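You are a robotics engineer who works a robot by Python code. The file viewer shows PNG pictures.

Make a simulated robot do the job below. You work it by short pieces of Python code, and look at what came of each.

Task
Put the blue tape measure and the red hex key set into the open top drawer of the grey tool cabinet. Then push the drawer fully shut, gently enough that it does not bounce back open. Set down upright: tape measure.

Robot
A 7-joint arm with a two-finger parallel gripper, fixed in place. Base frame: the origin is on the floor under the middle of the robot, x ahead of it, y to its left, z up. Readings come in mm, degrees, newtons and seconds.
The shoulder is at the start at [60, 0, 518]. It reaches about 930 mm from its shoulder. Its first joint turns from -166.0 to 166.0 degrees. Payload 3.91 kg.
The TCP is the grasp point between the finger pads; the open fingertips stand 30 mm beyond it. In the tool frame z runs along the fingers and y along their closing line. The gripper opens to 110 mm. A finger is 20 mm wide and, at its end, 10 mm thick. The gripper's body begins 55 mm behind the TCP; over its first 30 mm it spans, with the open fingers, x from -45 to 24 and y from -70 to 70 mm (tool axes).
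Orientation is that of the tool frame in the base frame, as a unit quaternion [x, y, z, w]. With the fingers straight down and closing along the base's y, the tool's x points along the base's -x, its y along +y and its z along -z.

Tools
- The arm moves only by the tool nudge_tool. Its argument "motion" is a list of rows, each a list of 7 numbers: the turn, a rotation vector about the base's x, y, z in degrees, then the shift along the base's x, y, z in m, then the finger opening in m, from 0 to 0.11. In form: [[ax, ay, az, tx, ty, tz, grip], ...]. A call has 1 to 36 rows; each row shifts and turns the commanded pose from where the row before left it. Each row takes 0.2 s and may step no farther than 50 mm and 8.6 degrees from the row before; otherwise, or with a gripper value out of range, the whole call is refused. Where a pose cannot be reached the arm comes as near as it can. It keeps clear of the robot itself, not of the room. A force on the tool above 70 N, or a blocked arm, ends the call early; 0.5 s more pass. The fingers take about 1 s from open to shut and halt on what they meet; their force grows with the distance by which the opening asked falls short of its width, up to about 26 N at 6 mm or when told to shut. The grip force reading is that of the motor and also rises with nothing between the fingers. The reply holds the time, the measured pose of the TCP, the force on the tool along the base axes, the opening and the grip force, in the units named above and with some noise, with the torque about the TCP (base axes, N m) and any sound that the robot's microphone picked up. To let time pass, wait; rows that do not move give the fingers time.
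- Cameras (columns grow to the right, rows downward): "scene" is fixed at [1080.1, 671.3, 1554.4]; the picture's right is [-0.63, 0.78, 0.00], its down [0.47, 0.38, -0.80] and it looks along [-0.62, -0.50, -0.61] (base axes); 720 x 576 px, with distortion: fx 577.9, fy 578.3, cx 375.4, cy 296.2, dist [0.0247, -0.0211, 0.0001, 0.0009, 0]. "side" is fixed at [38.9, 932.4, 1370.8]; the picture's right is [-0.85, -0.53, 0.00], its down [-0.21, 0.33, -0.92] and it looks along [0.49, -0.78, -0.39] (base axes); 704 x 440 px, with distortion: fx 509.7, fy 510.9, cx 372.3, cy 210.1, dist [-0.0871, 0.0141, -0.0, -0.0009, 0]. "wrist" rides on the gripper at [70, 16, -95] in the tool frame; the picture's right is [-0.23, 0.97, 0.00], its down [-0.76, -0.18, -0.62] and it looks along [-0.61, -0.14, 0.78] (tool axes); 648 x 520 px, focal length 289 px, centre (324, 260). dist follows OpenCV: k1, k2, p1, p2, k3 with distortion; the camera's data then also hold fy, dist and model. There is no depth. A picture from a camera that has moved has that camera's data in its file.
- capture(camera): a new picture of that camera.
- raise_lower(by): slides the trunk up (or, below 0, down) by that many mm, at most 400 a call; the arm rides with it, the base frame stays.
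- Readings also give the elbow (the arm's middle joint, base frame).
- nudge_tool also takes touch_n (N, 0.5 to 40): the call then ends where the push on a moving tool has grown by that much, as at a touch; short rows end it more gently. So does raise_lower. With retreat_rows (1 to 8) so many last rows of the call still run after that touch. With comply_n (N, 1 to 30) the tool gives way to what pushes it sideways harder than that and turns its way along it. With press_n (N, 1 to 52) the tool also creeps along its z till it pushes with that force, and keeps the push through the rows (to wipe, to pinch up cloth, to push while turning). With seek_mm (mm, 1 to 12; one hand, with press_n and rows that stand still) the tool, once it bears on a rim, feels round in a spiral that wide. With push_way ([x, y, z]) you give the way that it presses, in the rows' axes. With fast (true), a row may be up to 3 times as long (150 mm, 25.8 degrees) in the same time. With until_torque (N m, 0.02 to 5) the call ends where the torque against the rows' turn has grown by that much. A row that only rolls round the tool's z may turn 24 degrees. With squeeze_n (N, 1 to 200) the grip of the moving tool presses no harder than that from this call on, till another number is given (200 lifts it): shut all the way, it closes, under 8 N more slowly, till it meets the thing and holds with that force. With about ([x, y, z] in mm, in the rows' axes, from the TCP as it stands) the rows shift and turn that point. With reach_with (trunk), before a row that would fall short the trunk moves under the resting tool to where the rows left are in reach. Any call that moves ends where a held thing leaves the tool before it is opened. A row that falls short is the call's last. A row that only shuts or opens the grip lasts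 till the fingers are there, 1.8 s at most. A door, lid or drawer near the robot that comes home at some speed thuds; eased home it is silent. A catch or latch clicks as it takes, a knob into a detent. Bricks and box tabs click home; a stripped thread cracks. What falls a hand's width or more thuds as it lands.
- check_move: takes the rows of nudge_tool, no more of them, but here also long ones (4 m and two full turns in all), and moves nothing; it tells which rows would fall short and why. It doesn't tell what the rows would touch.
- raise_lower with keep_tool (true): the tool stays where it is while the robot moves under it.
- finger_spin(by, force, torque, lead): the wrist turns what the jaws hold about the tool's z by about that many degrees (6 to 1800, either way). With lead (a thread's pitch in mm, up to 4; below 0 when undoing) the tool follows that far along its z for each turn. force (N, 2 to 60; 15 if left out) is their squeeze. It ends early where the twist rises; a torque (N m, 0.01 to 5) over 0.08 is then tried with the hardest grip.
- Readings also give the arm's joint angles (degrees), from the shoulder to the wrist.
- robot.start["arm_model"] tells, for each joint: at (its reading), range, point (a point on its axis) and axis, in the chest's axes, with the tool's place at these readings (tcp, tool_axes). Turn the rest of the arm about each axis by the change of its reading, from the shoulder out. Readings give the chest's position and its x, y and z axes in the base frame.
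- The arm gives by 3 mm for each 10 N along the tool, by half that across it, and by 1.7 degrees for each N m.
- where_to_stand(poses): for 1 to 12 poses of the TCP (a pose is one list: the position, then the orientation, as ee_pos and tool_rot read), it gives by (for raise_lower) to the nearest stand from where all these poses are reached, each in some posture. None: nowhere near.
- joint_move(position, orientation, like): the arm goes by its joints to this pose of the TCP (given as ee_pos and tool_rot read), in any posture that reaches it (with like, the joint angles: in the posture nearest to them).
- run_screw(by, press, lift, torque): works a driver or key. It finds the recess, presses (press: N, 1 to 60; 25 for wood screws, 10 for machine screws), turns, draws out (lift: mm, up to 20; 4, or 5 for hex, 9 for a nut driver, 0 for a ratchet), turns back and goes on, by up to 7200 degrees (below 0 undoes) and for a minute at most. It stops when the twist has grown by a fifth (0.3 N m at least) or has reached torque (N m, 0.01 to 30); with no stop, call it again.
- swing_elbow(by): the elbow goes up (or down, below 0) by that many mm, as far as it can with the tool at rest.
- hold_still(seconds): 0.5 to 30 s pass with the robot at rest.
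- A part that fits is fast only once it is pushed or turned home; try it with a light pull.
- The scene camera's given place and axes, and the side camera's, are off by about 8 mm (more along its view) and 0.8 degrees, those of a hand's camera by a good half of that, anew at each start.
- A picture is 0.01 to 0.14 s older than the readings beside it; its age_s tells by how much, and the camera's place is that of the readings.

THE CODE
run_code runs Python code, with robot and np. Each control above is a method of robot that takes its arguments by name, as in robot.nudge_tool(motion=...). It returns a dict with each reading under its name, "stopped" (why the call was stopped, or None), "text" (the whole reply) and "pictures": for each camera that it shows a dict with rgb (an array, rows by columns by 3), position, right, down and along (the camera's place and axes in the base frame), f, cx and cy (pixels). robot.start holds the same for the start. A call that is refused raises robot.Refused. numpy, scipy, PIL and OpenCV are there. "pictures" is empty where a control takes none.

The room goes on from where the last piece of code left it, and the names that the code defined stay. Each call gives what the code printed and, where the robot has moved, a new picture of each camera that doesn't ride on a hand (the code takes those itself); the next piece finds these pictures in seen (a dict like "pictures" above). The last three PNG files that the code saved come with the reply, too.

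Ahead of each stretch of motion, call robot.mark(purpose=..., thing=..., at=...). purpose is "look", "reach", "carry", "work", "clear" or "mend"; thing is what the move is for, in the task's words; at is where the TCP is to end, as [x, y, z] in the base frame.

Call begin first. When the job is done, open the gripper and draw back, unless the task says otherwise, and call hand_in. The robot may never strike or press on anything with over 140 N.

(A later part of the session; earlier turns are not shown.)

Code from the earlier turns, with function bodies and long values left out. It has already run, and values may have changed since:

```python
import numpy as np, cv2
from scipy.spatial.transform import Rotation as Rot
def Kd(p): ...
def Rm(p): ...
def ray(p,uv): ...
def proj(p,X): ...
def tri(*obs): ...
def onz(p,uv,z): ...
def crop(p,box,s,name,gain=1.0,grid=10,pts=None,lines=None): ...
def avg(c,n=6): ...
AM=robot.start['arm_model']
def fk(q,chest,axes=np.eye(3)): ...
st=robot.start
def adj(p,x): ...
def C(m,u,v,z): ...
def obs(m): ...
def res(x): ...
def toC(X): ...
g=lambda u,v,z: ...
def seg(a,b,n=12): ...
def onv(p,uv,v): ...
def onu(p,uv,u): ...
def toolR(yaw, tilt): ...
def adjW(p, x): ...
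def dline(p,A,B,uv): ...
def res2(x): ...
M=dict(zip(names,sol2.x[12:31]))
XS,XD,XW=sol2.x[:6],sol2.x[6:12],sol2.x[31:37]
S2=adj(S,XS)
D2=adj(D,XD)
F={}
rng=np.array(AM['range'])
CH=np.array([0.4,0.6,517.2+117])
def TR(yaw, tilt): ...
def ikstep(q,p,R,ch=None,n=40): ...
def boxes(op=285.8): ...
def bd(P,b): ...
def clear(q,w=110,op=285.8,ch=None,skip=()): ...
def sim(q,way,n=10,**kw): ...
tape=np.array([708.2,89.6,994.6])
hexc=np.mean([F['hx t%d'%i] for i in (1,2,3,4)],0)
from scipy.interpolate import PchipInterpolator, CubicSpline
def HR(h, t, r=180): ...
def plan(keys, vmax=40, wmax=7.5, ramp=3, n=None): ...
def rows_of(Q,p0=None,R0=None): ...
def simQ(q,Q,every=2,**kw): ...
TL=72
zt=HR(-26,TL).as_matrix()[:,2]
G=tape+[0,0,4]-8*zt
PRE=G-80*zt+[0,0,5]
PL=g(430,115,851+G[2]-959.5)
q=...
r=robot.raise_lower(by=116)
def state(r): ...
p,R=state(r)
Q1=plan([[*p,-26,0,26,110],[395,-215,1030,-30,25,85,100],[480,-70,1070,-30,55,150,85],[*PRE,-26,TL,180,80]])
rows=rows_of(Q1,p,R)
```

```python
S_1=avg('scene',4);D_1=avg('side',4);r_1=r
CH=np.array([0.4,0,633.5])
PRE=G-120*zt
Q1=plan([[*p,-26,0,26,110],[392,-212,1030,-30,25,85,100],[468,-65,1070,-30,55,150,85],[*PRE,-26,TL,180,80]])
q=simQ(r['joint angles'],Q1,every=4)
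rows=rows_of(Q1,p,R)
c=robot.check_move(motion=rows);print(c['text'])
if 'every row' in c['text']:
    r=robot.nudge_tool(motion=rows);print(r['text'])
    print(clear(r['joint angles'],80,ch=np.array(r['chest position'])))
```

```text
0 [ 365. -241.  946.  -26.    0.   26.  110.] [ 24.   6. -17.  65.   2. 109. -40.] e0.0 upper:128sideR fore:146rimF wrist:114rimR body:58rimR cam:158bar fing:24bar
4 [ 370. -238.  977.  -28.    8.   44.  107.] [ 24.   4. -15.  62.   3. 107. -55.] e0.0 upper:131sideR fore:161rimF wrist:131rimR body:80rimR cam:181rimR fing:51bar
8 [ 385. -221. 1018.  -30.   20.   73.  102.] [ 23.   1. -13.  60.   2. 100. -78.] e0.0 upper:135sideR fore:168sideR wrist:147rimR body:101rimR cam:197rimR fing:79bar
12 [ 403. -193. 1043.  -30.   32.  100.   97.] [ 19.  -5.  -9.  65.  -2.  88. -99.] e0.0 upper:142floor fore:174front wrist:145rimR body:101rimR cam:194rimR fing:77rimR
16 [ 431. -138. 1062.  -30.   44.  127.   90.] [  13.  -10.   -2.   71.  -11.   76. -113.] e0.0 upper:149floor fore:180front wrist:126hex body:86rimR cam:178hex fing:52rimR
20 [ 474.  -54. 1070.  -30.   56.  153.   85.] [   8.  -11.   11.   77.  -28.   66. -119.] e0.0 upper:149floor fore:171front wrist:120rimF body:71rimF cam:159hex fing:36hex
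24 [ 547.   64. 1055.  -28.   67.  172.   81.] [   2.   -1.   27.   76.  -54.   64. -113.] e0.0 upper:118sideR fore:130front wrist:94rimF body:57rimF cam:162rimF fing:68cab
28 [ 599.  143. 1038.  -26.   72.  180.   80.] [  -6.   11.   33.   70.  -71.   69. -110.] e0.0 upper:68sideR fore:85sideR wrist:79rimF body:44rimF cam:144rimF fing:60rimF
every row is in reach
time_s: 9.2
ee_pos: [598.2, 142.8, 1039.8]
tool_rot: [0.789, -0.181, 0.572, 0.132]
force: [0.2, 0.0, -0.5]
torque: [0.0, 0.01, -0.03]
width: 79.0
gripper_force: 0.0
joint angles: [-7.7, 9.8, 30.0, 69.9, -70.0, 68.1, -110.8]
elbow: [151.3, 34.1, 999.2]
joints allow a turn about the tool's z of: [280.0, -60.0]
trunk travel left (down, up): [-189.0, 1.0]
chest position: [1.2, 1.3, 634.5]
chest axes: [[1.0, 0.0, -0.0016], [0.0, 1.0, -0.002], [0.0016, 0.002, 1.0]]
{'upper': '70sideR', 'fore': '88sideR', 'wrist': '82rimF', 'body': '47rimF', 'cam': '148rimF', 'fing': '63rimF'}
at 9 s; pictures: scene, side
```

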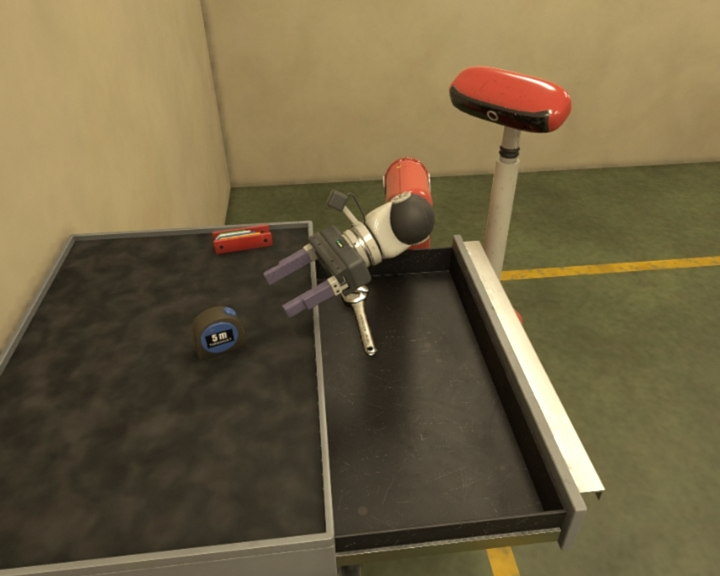

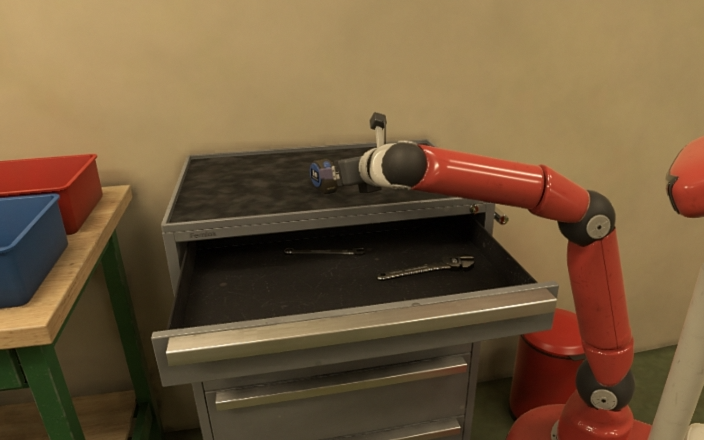

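```python
def look():
    return adj(avg('scene',4),XS),adj(avg('side',4),XD),adjW(avg('wrist',4),XW)
def fingers(r):
    p,R=state(r);T=R.as_matrix();w=r['width']/2;L=[]
    for s in(-1,1):
        L.append(np.array([[10,s*w,-30],[10,s*w,30],[-10,s*w,30],[-10,s*w,-30]])@T.T+p)
        L.append(np.array([[10,s*w,30],[10,s*(w+10),30],[-10,s*(w+10),30],[-10,s*w,30]])@T.T+p)
    return L
def tapeL(c,h):
    a=np.array([np.cos(np.radians(h)),np.sin(np.radians(h)),0]);n=np.array([-a[1],a[0],0]);t=np.linspace(0,2*np.pi,30)[:,None]
    return [c+s*19.5*n+27*(np.cos(t)*a+np.sin(t)*np.array([0,0,1])) for s in(-1,1)]
s_,d_,w_=look();r_2=r;S_2,D_2,W_2=s_,d_,w_
rim=[seg(g(150,0,M['H']),g(500,0,M['H']))]
crop(s_,(180,180,440,370),5,'a.png',1.5,grid=20,lines=fingers(r)+tapeL(tape,-26))
crop(d_,(290,100,450,210),7,'b.png',1.5,grid=20,lines=fingers(r))
crop(w_,(0,0,648,520),2,'c.png',1.5,grid=50,lines=fingers(r)+tapeL(tape,-26)+rim)
```

```text
at 9 s; pictures: a.png, b.png, c.png
```

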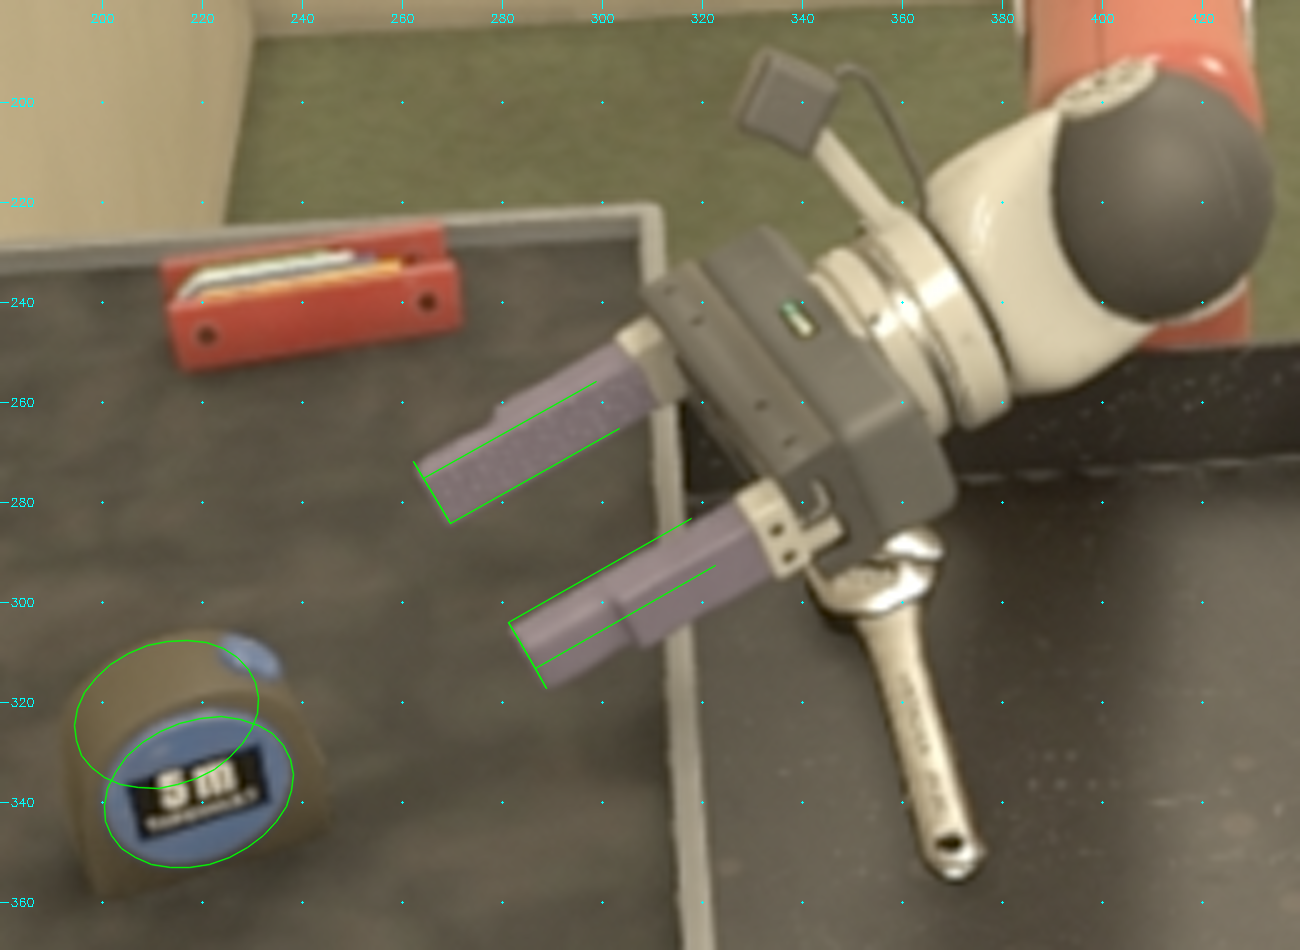

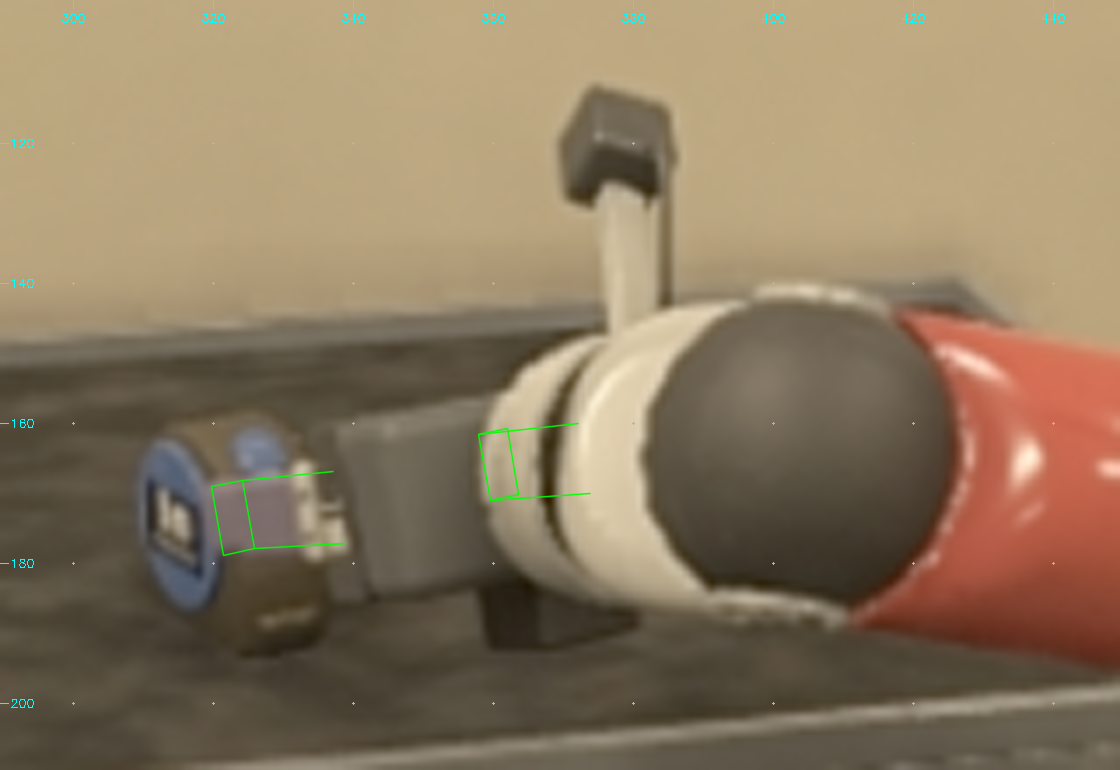

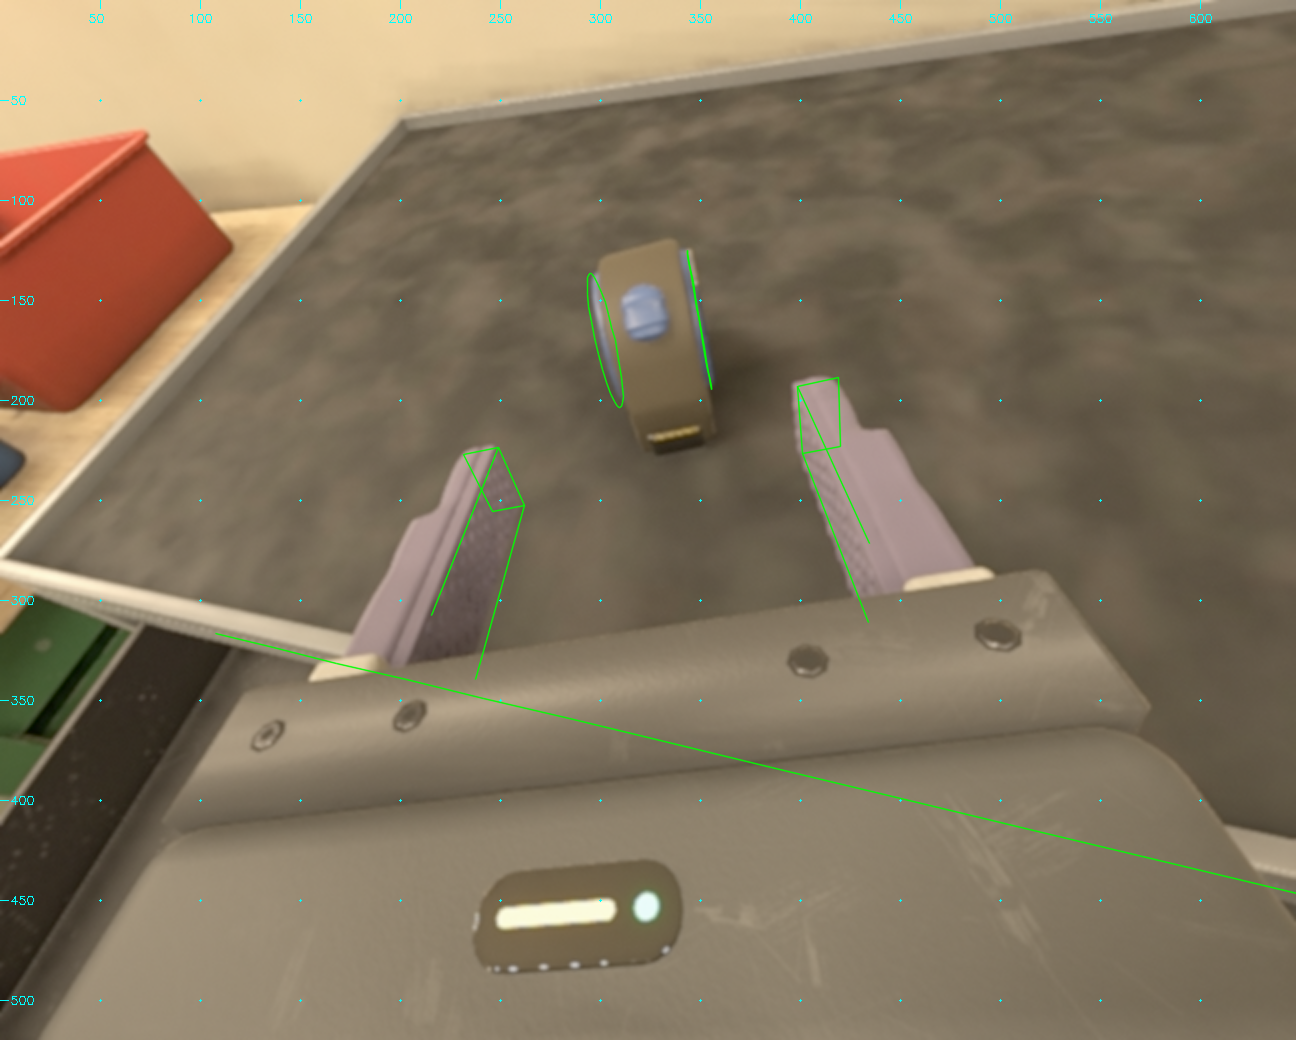

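```python
crop(w_,(270,105,390,240),8,'a.png',1.5,grid=10,lines=tapeL(tape,-26),pts=[F['btn']])
crop(w_,(270,105,390,240),8,'b.png',1.5,grid=10)
p,R=state(r)
Q2=plan([[*p,-26,TL,180,80],[*G,-26,TL,180,70]],vmax=25)
q=simQ(r['joint angles'],Q2)
```

```text
0 [ 598.  143. 1040.  -26.   72.  180.   80.] [  -8.   10.   30.   69.  -70.   69. -111.] e0.0 upper:68sideR fore:85sideR wrist:81rimF body:45rimF cam:146rimF fing:61rimF
2 [ 614.  135. 1034.  -26.   72.  180.   78.] [  -7.   12.   30.   69.  -71.   67. -111.] e0.0 upper:62sideR fore:79sideR wrist:68rimF body:39rimF cam:138rimF fing:56cab
4 [ 650.  118. 1020.  -26.   72.  180.   75.] [  -6.   15.   28.   66.  -71.   64. -111.] e0.0 upper:48sideR fore:64sideR wrist:44rimF body:26rimF cam:125rimF fing:42cab
6 [ 686.  100. 1007.  -26.   72.  180.   72.] [  -4.   20.   28.   63.  -72.   61. -112.] e0.0 upper:30sideR fore:46sideR wrist:32rimF body:22cab cam:120cab fing:29cab
8 [ 701.   93. 1001.  -26.   72.  180.   70.] [  -4.   22.   27.   61.  -72.   60. -113.] e0.0 upper:22sideR fore:38sideR wrist:32rimF body:16cab cam:114cab fing:23cab
at 9 s; pictures: a.png, b.png
```

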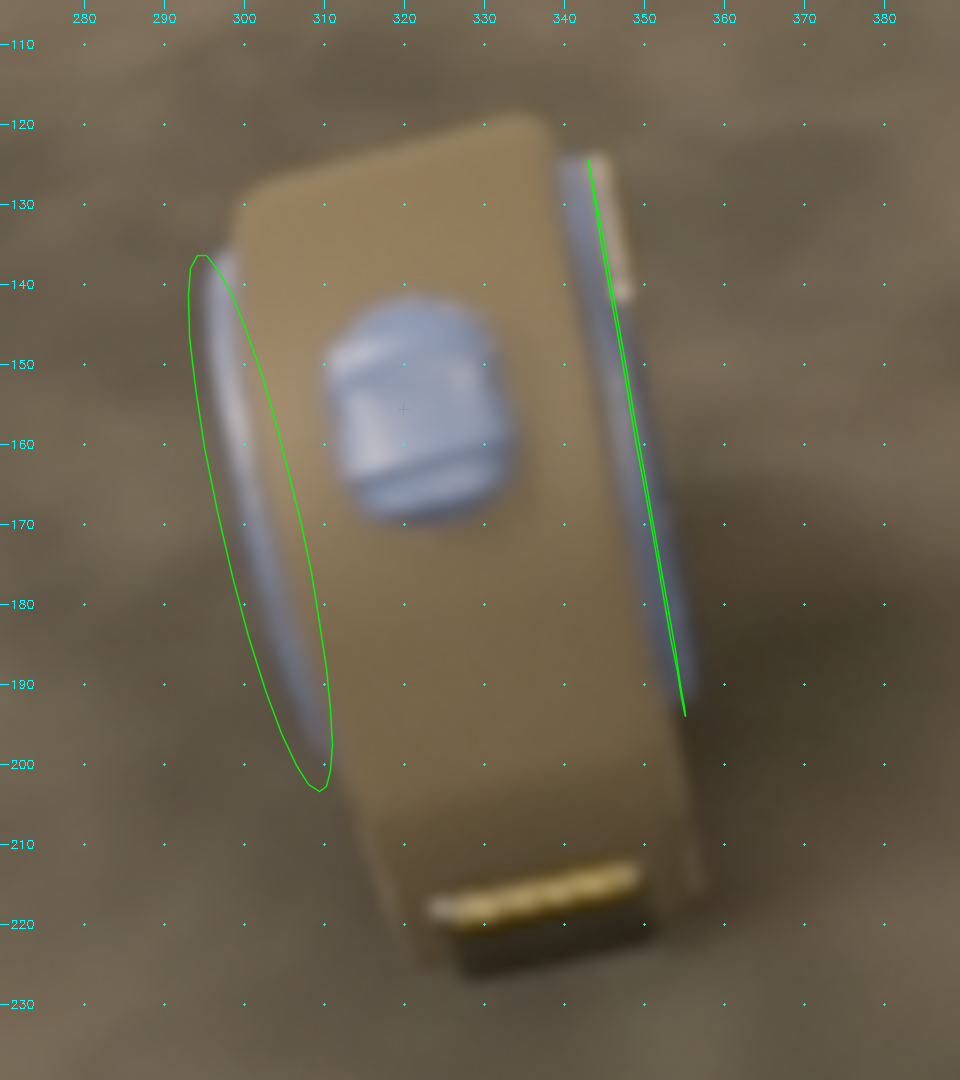

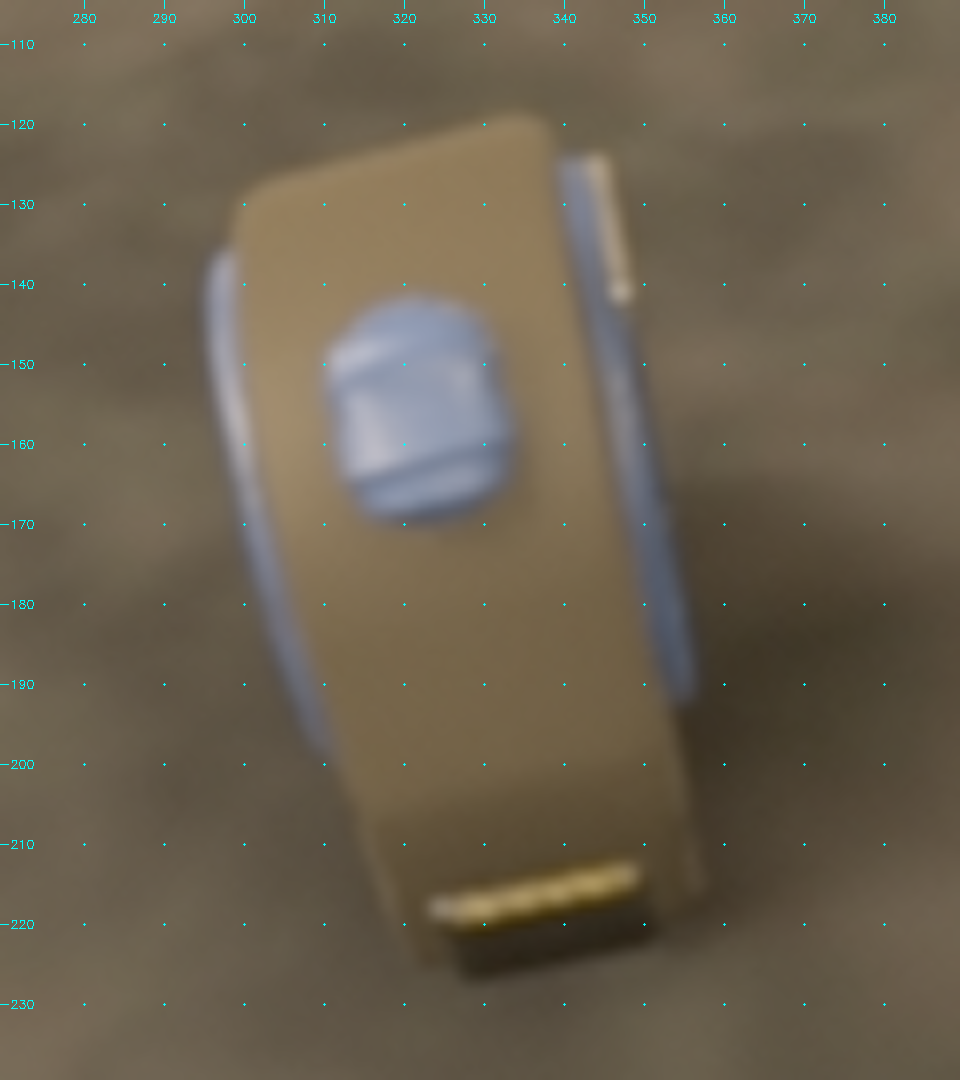

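```python
nrm=np.array([0.438,0.899,0]);tape=tape-1.3*nrm;G=tape+[0,0,4]-8*zt
robot.mark(purpose='reach',thing='blue tape measure',at=[float(x) for x in G])
Q2=plan([[*p,-26,TL,180,80],[*G,-26,TL,180,66]],vmax=25)
rows=rows_of(Q2,p,R);c=robot.check_move(motion=rows);print(c['text'])
if 'every row' in c['text']:
    r=robot.nudge_tool(motion=rows);print(r['text'],G)
    if r['stopped'] is None and np.linalg.norm(r['force'])<4 and np.linalg.norm(np.array(r['ee_pos'])-G)<4:
        r=robot.nudge_tool(motion=[[0,0,0,0,0,0,0]]);print(r['text'])
s_,d_,w_=look();W_3=w_;r_3=r
crop(s_,(170,200,400,380),5,'a.png',1.5,grid=20,lines=tapeL(tape,-26))
crop(d_,(280,100,660,360),3,'b.png',1.5,grid=20)
crop(w_,(0,0,648,520),2,'c.png',1.5,grid=50,lines=tapeL(tape,-26))
```

```text
every row is in reach
time_s: 11.3
ee_pos: [701.5, 90.3, 1000.7]
tool_rot: [0.788, -0.184, 0.572, 0.13]
force: [-0.1, -0.3, 0.4]
torque: [0.01, -0.03, -0.01]
width: 66.0
gripper_force: 0.1
joint angles: [-3.8, 20.7, 26.3, 61.8, -71.4, 59.0, -112.8]
elbow: [224.1, 31.8, 969.6]
joints allow a turn about the tool's z of: [290.0, -60.0]
trunk travel left (down, up): [-189.0, 1.0]
chest position: [1.7, 1.1, 634.5]
chest axes: [[1.0, 0.0, -0.0024], [0.0, 1.0, -0.0018], [0.0024, 0.0018, 1.0]] [ 700.8   91.8 1001.1]
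time_s: 12.0
ee_pos: [701.4, 90.6, 1001.1]
tool_rot: [0.789, -0.182, 0.572, 0.131]
force: [0.7, -0.5, 0.5]
mean force: [0.42, -0.07, 0.24]
torque: [-0.07, 0.01, 0.0]
width: 32.0
gripper_force: 26.0
joint angles: [-3.8, 20.7, 26.3, 61.7, -71.5, 59.2, -113.0]
elbow: [224.1, 31.8, 969.6]
joints allow a turn about the tool's z of: [290.0, -60.0]
trunk travel left (down, up): [-189.0, 1.0]
chest position: [1.7, 1.2, 634.5]
chest axes: [[1.0, 0.0, -0.0023], [0.0, 1.0, -0.0018], [0.0023, 0.0018, 1.0]]
at 12 s; pictures: scene, side, a.png, b.png, c.png
```

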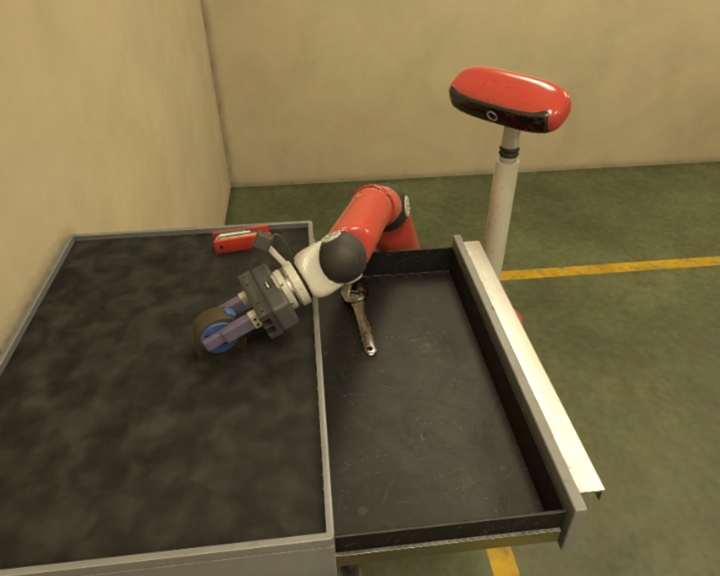

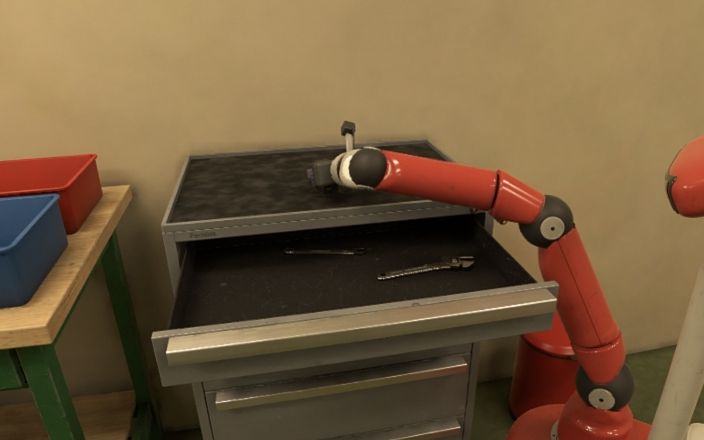

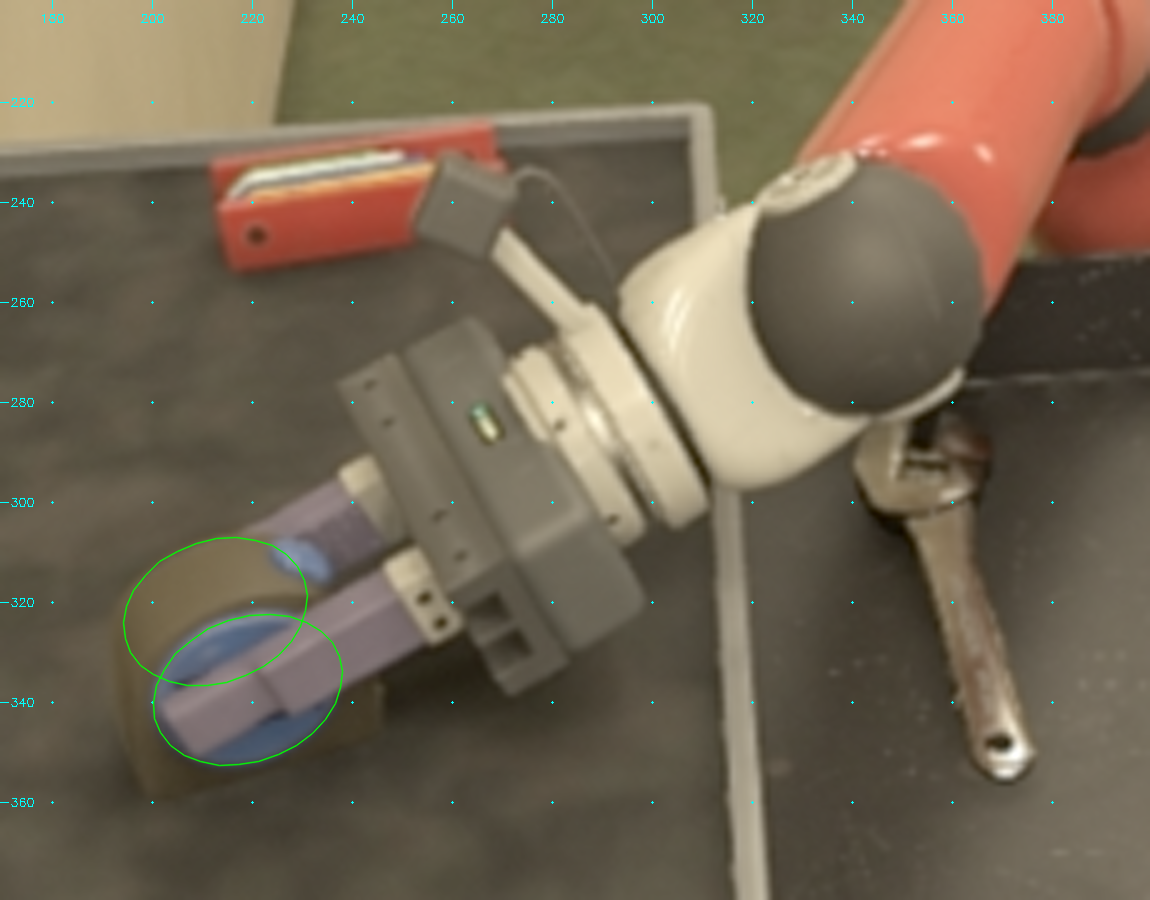

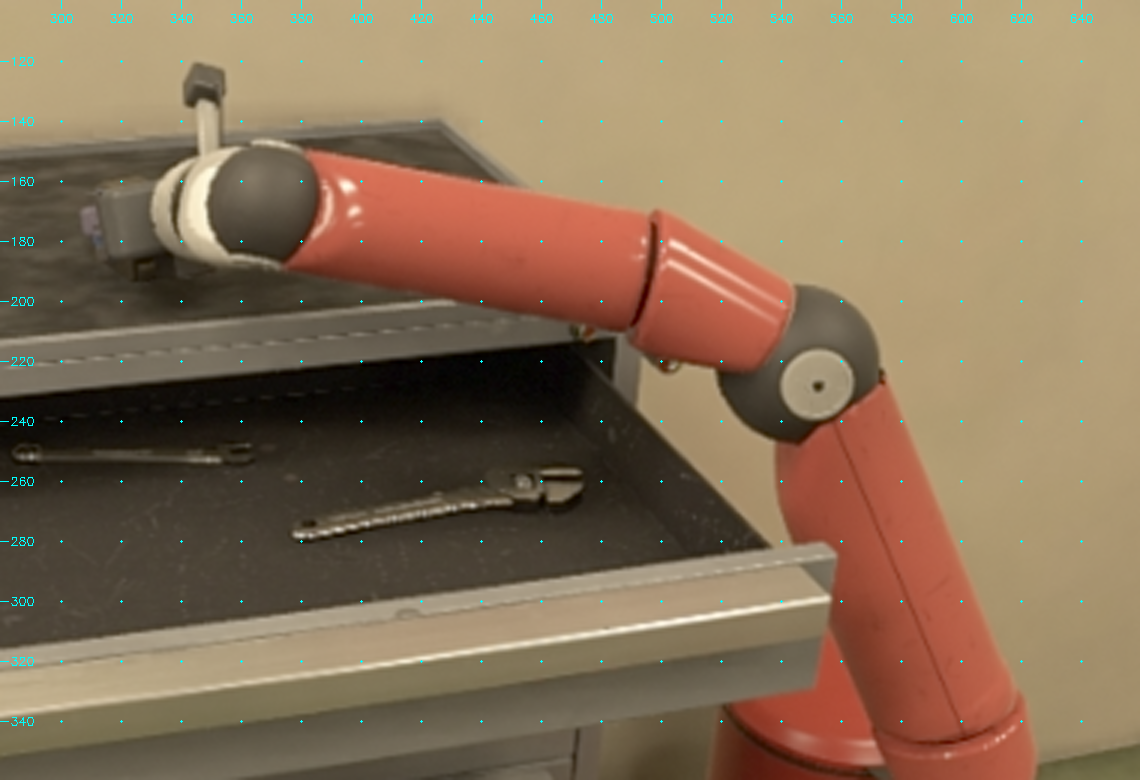

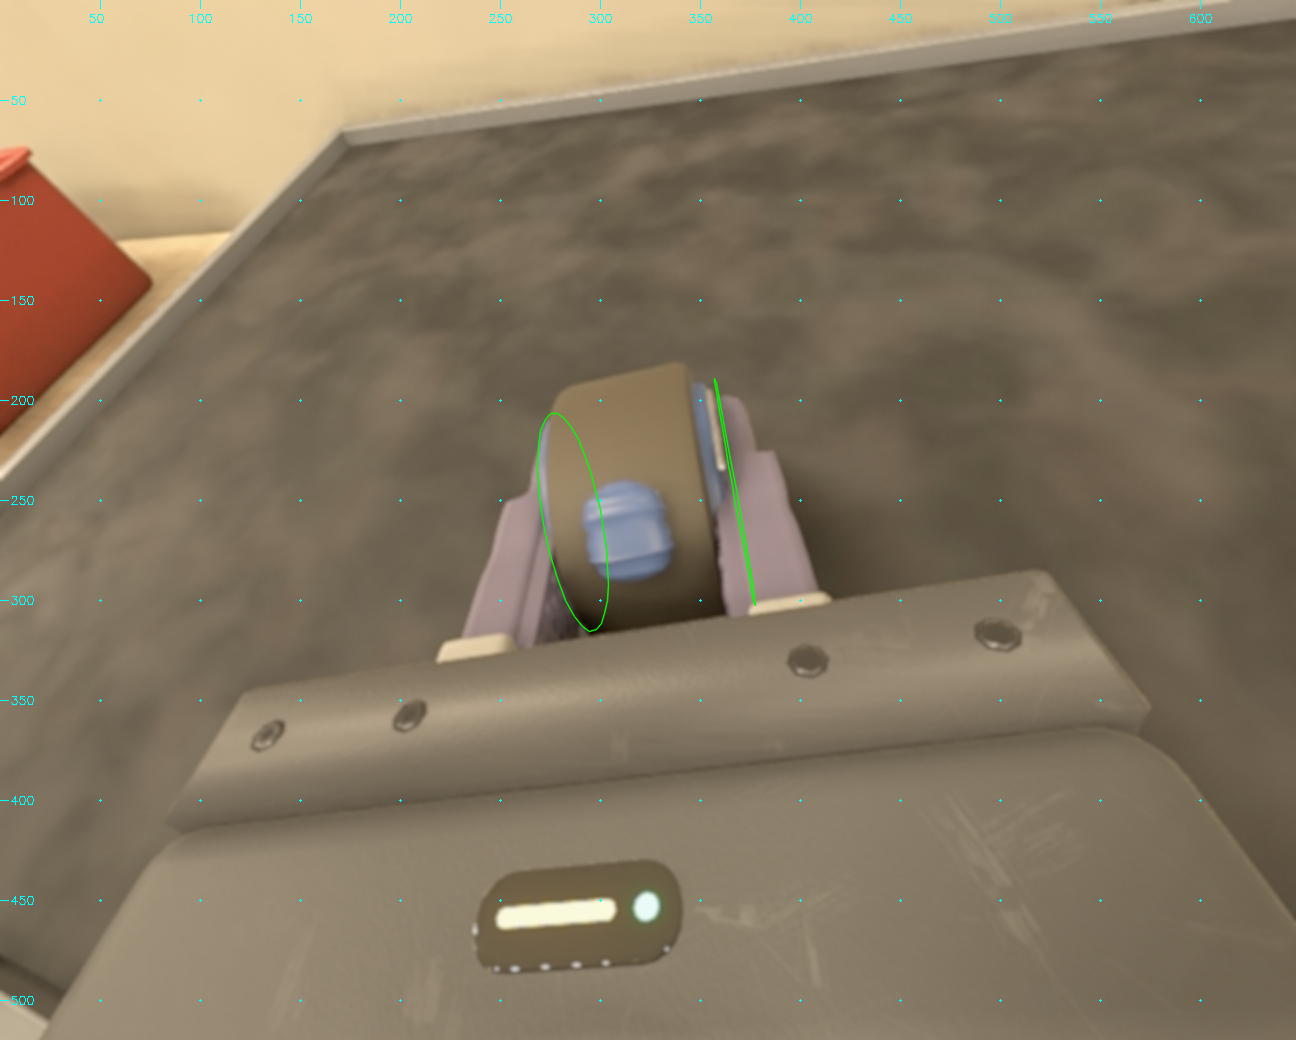

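```python
p,R=state(r);hT=p[2]-959.5
PL=g(440,120,851+hT)
robot.mark(purpose='carry',thing='blue tape measure',at=[float(x) for x in PL])
Q3=plan([[*p,-26,TL,180,0],[*(p+[-10,8,28]),-26,TL,180,0],[*g(385,10,1042),-7,TL,180,0],[*g(433,110,1005),13,TL,180,0],[*(PL+[0,0,9]),15,TL,180,0]],vmax=30)
q=simQ(r['joint angles'],Q3,every=1,wmin=32)
rows=rows_of(Q3,p,R);c=robot.check_move(motion=rows);print(c['text'])
if 'every row' in c['text']:
    r=robot.nudge_tool(motion=rows);print(r['text'],PL)
s_,d_,w_=look()
crop(s_,(300,240,560,480),4,'a.png',1.5,grid=20)
crop(d_,(200,170,480,340),4,'b.png',1.5,grid=20)
crop(w_,(0,0,648,520),2,'c.png',1.5,grid=50)
```

```text
0 [ 701.   91. 1001.  -26.   72.  180.    0.] [  -4.   21.   26.   61.  -72.   59. -113.] e0.0 upper:23sideR fore:39sideR wrist:32rimF body:16cab cam:114cab fing:23cab
1 [ 699.   92. 1008.  -26.   72.  180.    0.] [  -4.   21.   27.   60.  -71.   60. -114.] e0.0 upper:22sideR fore:38sideR wrist:38rimF body:23cab cam:121cab fing:30cab
2 [ 695.   95. 1022.  -26.   72.  180.    0.] [  -5.   22.   27.   57.  -71.   62. -117.] e0.0 upper:19sideR fore:36sideR wrist:50rimF body:37cab cam:135cab fing:44cab
3 [ 683.  108. 1033.  -25.   72.  180.    0.] [  -6.   21.   28.   56.  -71.   64. -117.] e0.0 upper:20sideR fore:39sideR wrist:56rimF body:44rimF cam:142rimF fing:54cab
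4 [ 668.  133. 1037.  -22.   72.  180.    0.] [  -7.   19.   29.   58.  -70.   63. -118.] e0.0 upper:28sideR fore:47sideR wrist:60rimF body:42rimF cam:142rimF fing:59cab
5 [ 654.  159. 1039.  -19.   72.  180.    0.] [  -8.   18.   30.   60.  -69.   62. -118.] e0.0 upper:36sideR fore:55sideR wrist:67rimF body:45rimF cam:143rimF fing:61cab
6 [ 642.  184. 1041.  -14.   72.  180.    0.] [  -9.   16.   32.   62.  -68.   60. -119.] e0.0 upper:42sideR fore:61sideR wrist:77rimF body:46rimF cam:146rimF fing:63cab
7 [ 630.  211. 1042.  -10.   72.  180.    0.] [  -9.   15.   33.   64.  -67.   58. -119.] e0.0 upper:46sideR fore:65sideR wrist:90rimF body:47rimF cam:150rimF fing:54rimF
8 [ 619.  237. 1042.   -6.   72.  180.    0.] [ -10.   14.   35.   65.  -66.   56. -121.] e0.0 upper:49sideR fore:68sideR wrist:103rimF body:53rimF cam:157rimF fing:54rimF
9 [ 609.  263. 1038.   -1.   72.  180.    0.] [ -10.   14.   36.   66.  -64.   53. -122.] e0.0 upper:52sideR fore:71sideR wrist:115rimF body:60rimF cam:162rimF fing:51rimF
10 [ 600.  289. 1032.    4.   72.  180.    0.] [ -10.   13.   37.   68.  -63.   50. -123.] e0.0 upper:54sideR fore:72sideR wrist:125rimF body:69rimF cam:166rimF fing:53rimF
11 [ 592.  314. 1022.    9.   72.  180.    0.] [ -10.   13.   39.   71.  -62.   46. -123.] e0.0 upper:56sideR fore:73sideR wrist:133front body:78rimF cam:168rimF fing:64rimF
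12 [ 586.  334. 1004.   13.   72.  180.    0.] [ -10.   12.   39.   74.  -62.   42. -122.] e0.0 upper:57sideR fore:72sideR wrist:113front body:84front cam:165rimF fing:75rimF
13 [584. 341. 975.  14.  72. 180.   0.] [ -10.   12.   38.   80.  -65.   38. -117.] e0.0 upper:60sideR fore:70sideR wrist:88front body:60front cam:149rimF fing:76rimF
14 [584. 344. 946.  15.  72. 180.   0.] [ -11.   11.   37.   85.  -70.   35. -110.] e0.0 upper:62sideR fore:59front wrist:63front body:46front cam:135rimF fing:76floor
15 [584. 346. 924.  15.  72. 180.   0.] [ -12.   11.   35.   88.  -75.   33. -104.] e0.0 upper:62sideR fore:44front wrist:48front body:44front cam:127rimF fing:54floor
16 [584. 346. 909.  15.  72. 180.   0.] [ -12.   11.   35.   91.  -78.   32. -100.] e0.0 upper:61sideR fore:35front wrist:39front body:32floor cam:122rimF fing:39floor
17 [584. 346. 902.  15.  72. 180.   0.] [-12.  11.  34.  92. -80.  32. -98.] e0.0 upper:61sideR fore:31front wrist:35front body:25floor cam:121rimF fing:32floor
every row is in reach
time_s: 15.7
ee_pos: [583.2, 347.7, 901.3]
tool_rot: [0.801, 0.104, 0.585, -0.075]
force: [0.1, -0.3, -2.5]
torque: [-0.01, 0.0, -0.01]
width: 32.0
gripper_force: 26.2
joint angles: [-12.2, 11.0, 34.5, 92.1, -80.9, 32.2, -97.1]
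elbow: [154.6, 42.7, 994.9]
joints allow a turn about the tool's z of: [270.0, -70.0]
trunk travel left (down, up): [-189.0, 1.0]
chest position: [1.4, 1.7, 634.2]
chest axes: [[1.0, 0.0, -0.0018], [0.0, 1.0, -0.0026], [0.0018, 0.0026, 1.0]] [583.6 346.1 892.6]
at 16 s; pictures: scene, side, a.png, b.png, c.png
```

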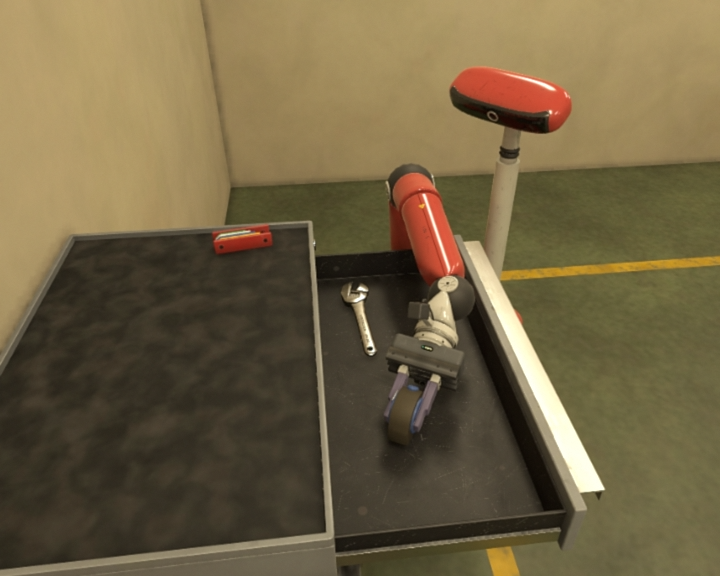

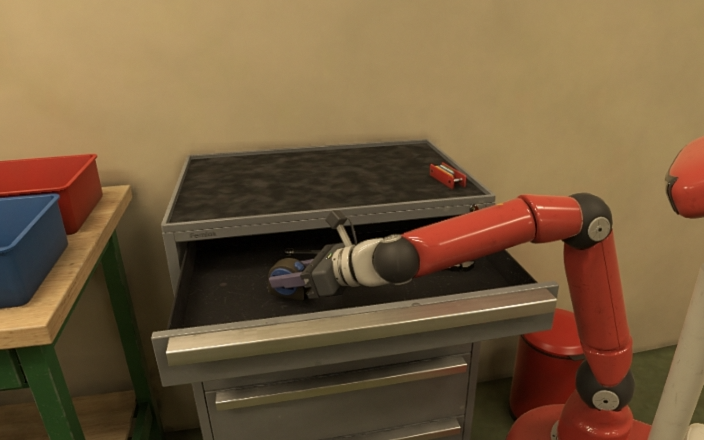

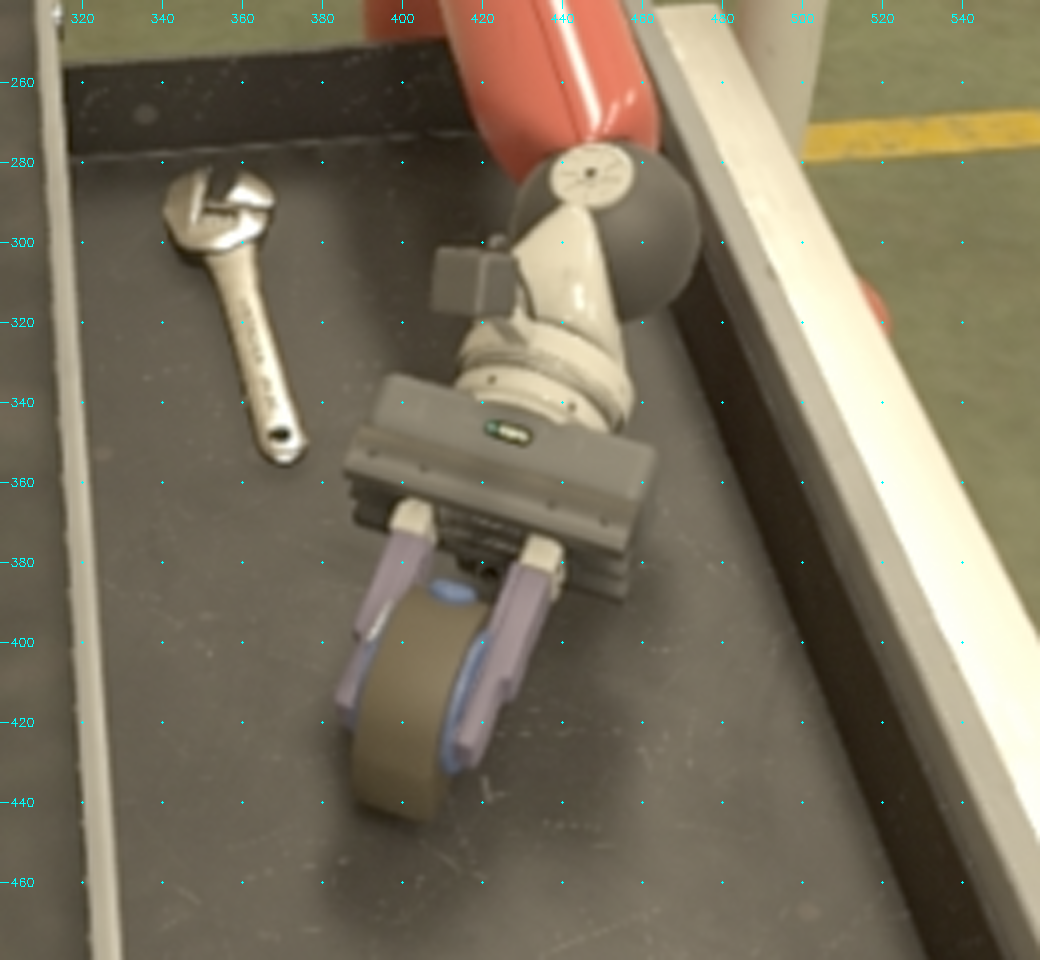

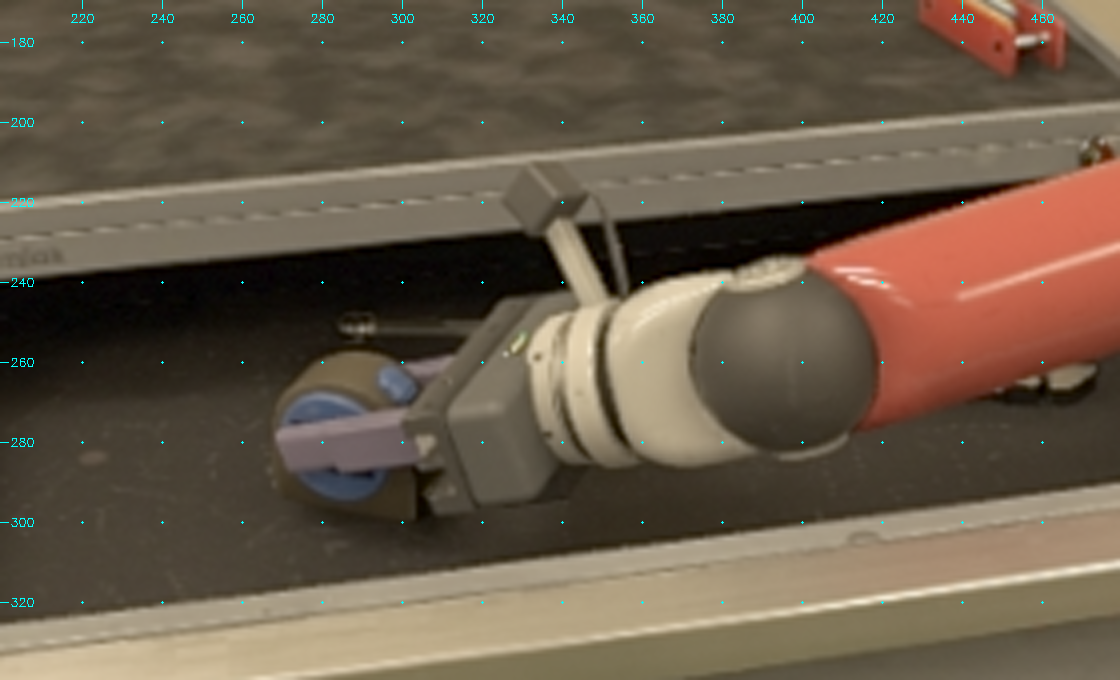

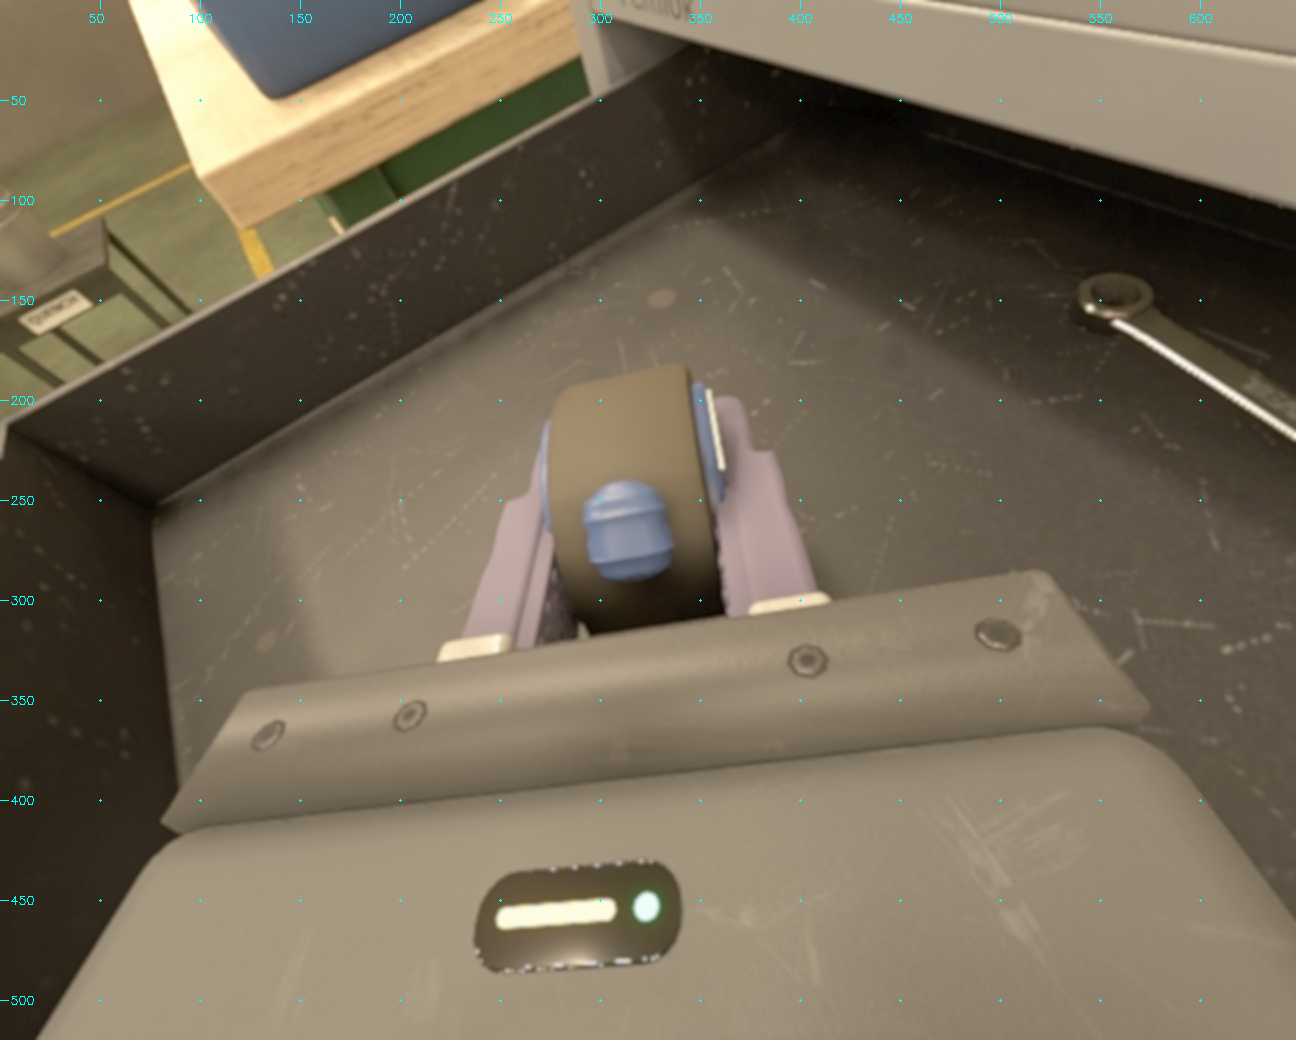

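```python
print(tri((w_,(331,149)),(S2,(362,510.5)),(D2,(223,284))))
r=robot.nudge_tool(motion=[[0,0,0,0,0,-0.003,0]]*2+[[0,0,0,0,0,-0.0012,0]]*8,touch_n=2.5);print(r['text'],r['stopped'])
```

```text
(array([734. , 382. , 850.1]), [1.1, 0.6, 1.2])
time_s: 17.6
ee_pos: [583.3, 346.6, 893.5]
tool_rot: [0.802, 0.105, 0.583, -0.075]
force: [-0.1, 0.0, -2.1]
torque: [-0.04, 0.03, 0.01]
width: 32.0
gripper_force: 25.7
joint angles: [-12.6, 11.1, 34.1, 93.3, -82.8, 32.1, -94.8]
elbow: [154.7, 42.8, 995.0]
joints allow a turn about the tool's z of: [260.0, -70.0]
trunk travel left (down, up): [-189.0, 1.0]
chest position: [1.3, 1.6, 634.1]
chest axes: [[1.0, 0.0, -0.0018], [0.0, 1.0, -0.0026], [0.0018, 0.0026, 1.0]]
stopped in row 7: the force on the tool changed by as much as was asked; the commanded pose now lies on the row's line, as far along as the tool got stopped in row 7: the force on the tool changed by as much as was asked; the commanded pose now lies on the row's line, as far along as the tool got
at 18 s; pictures: scene, side
```

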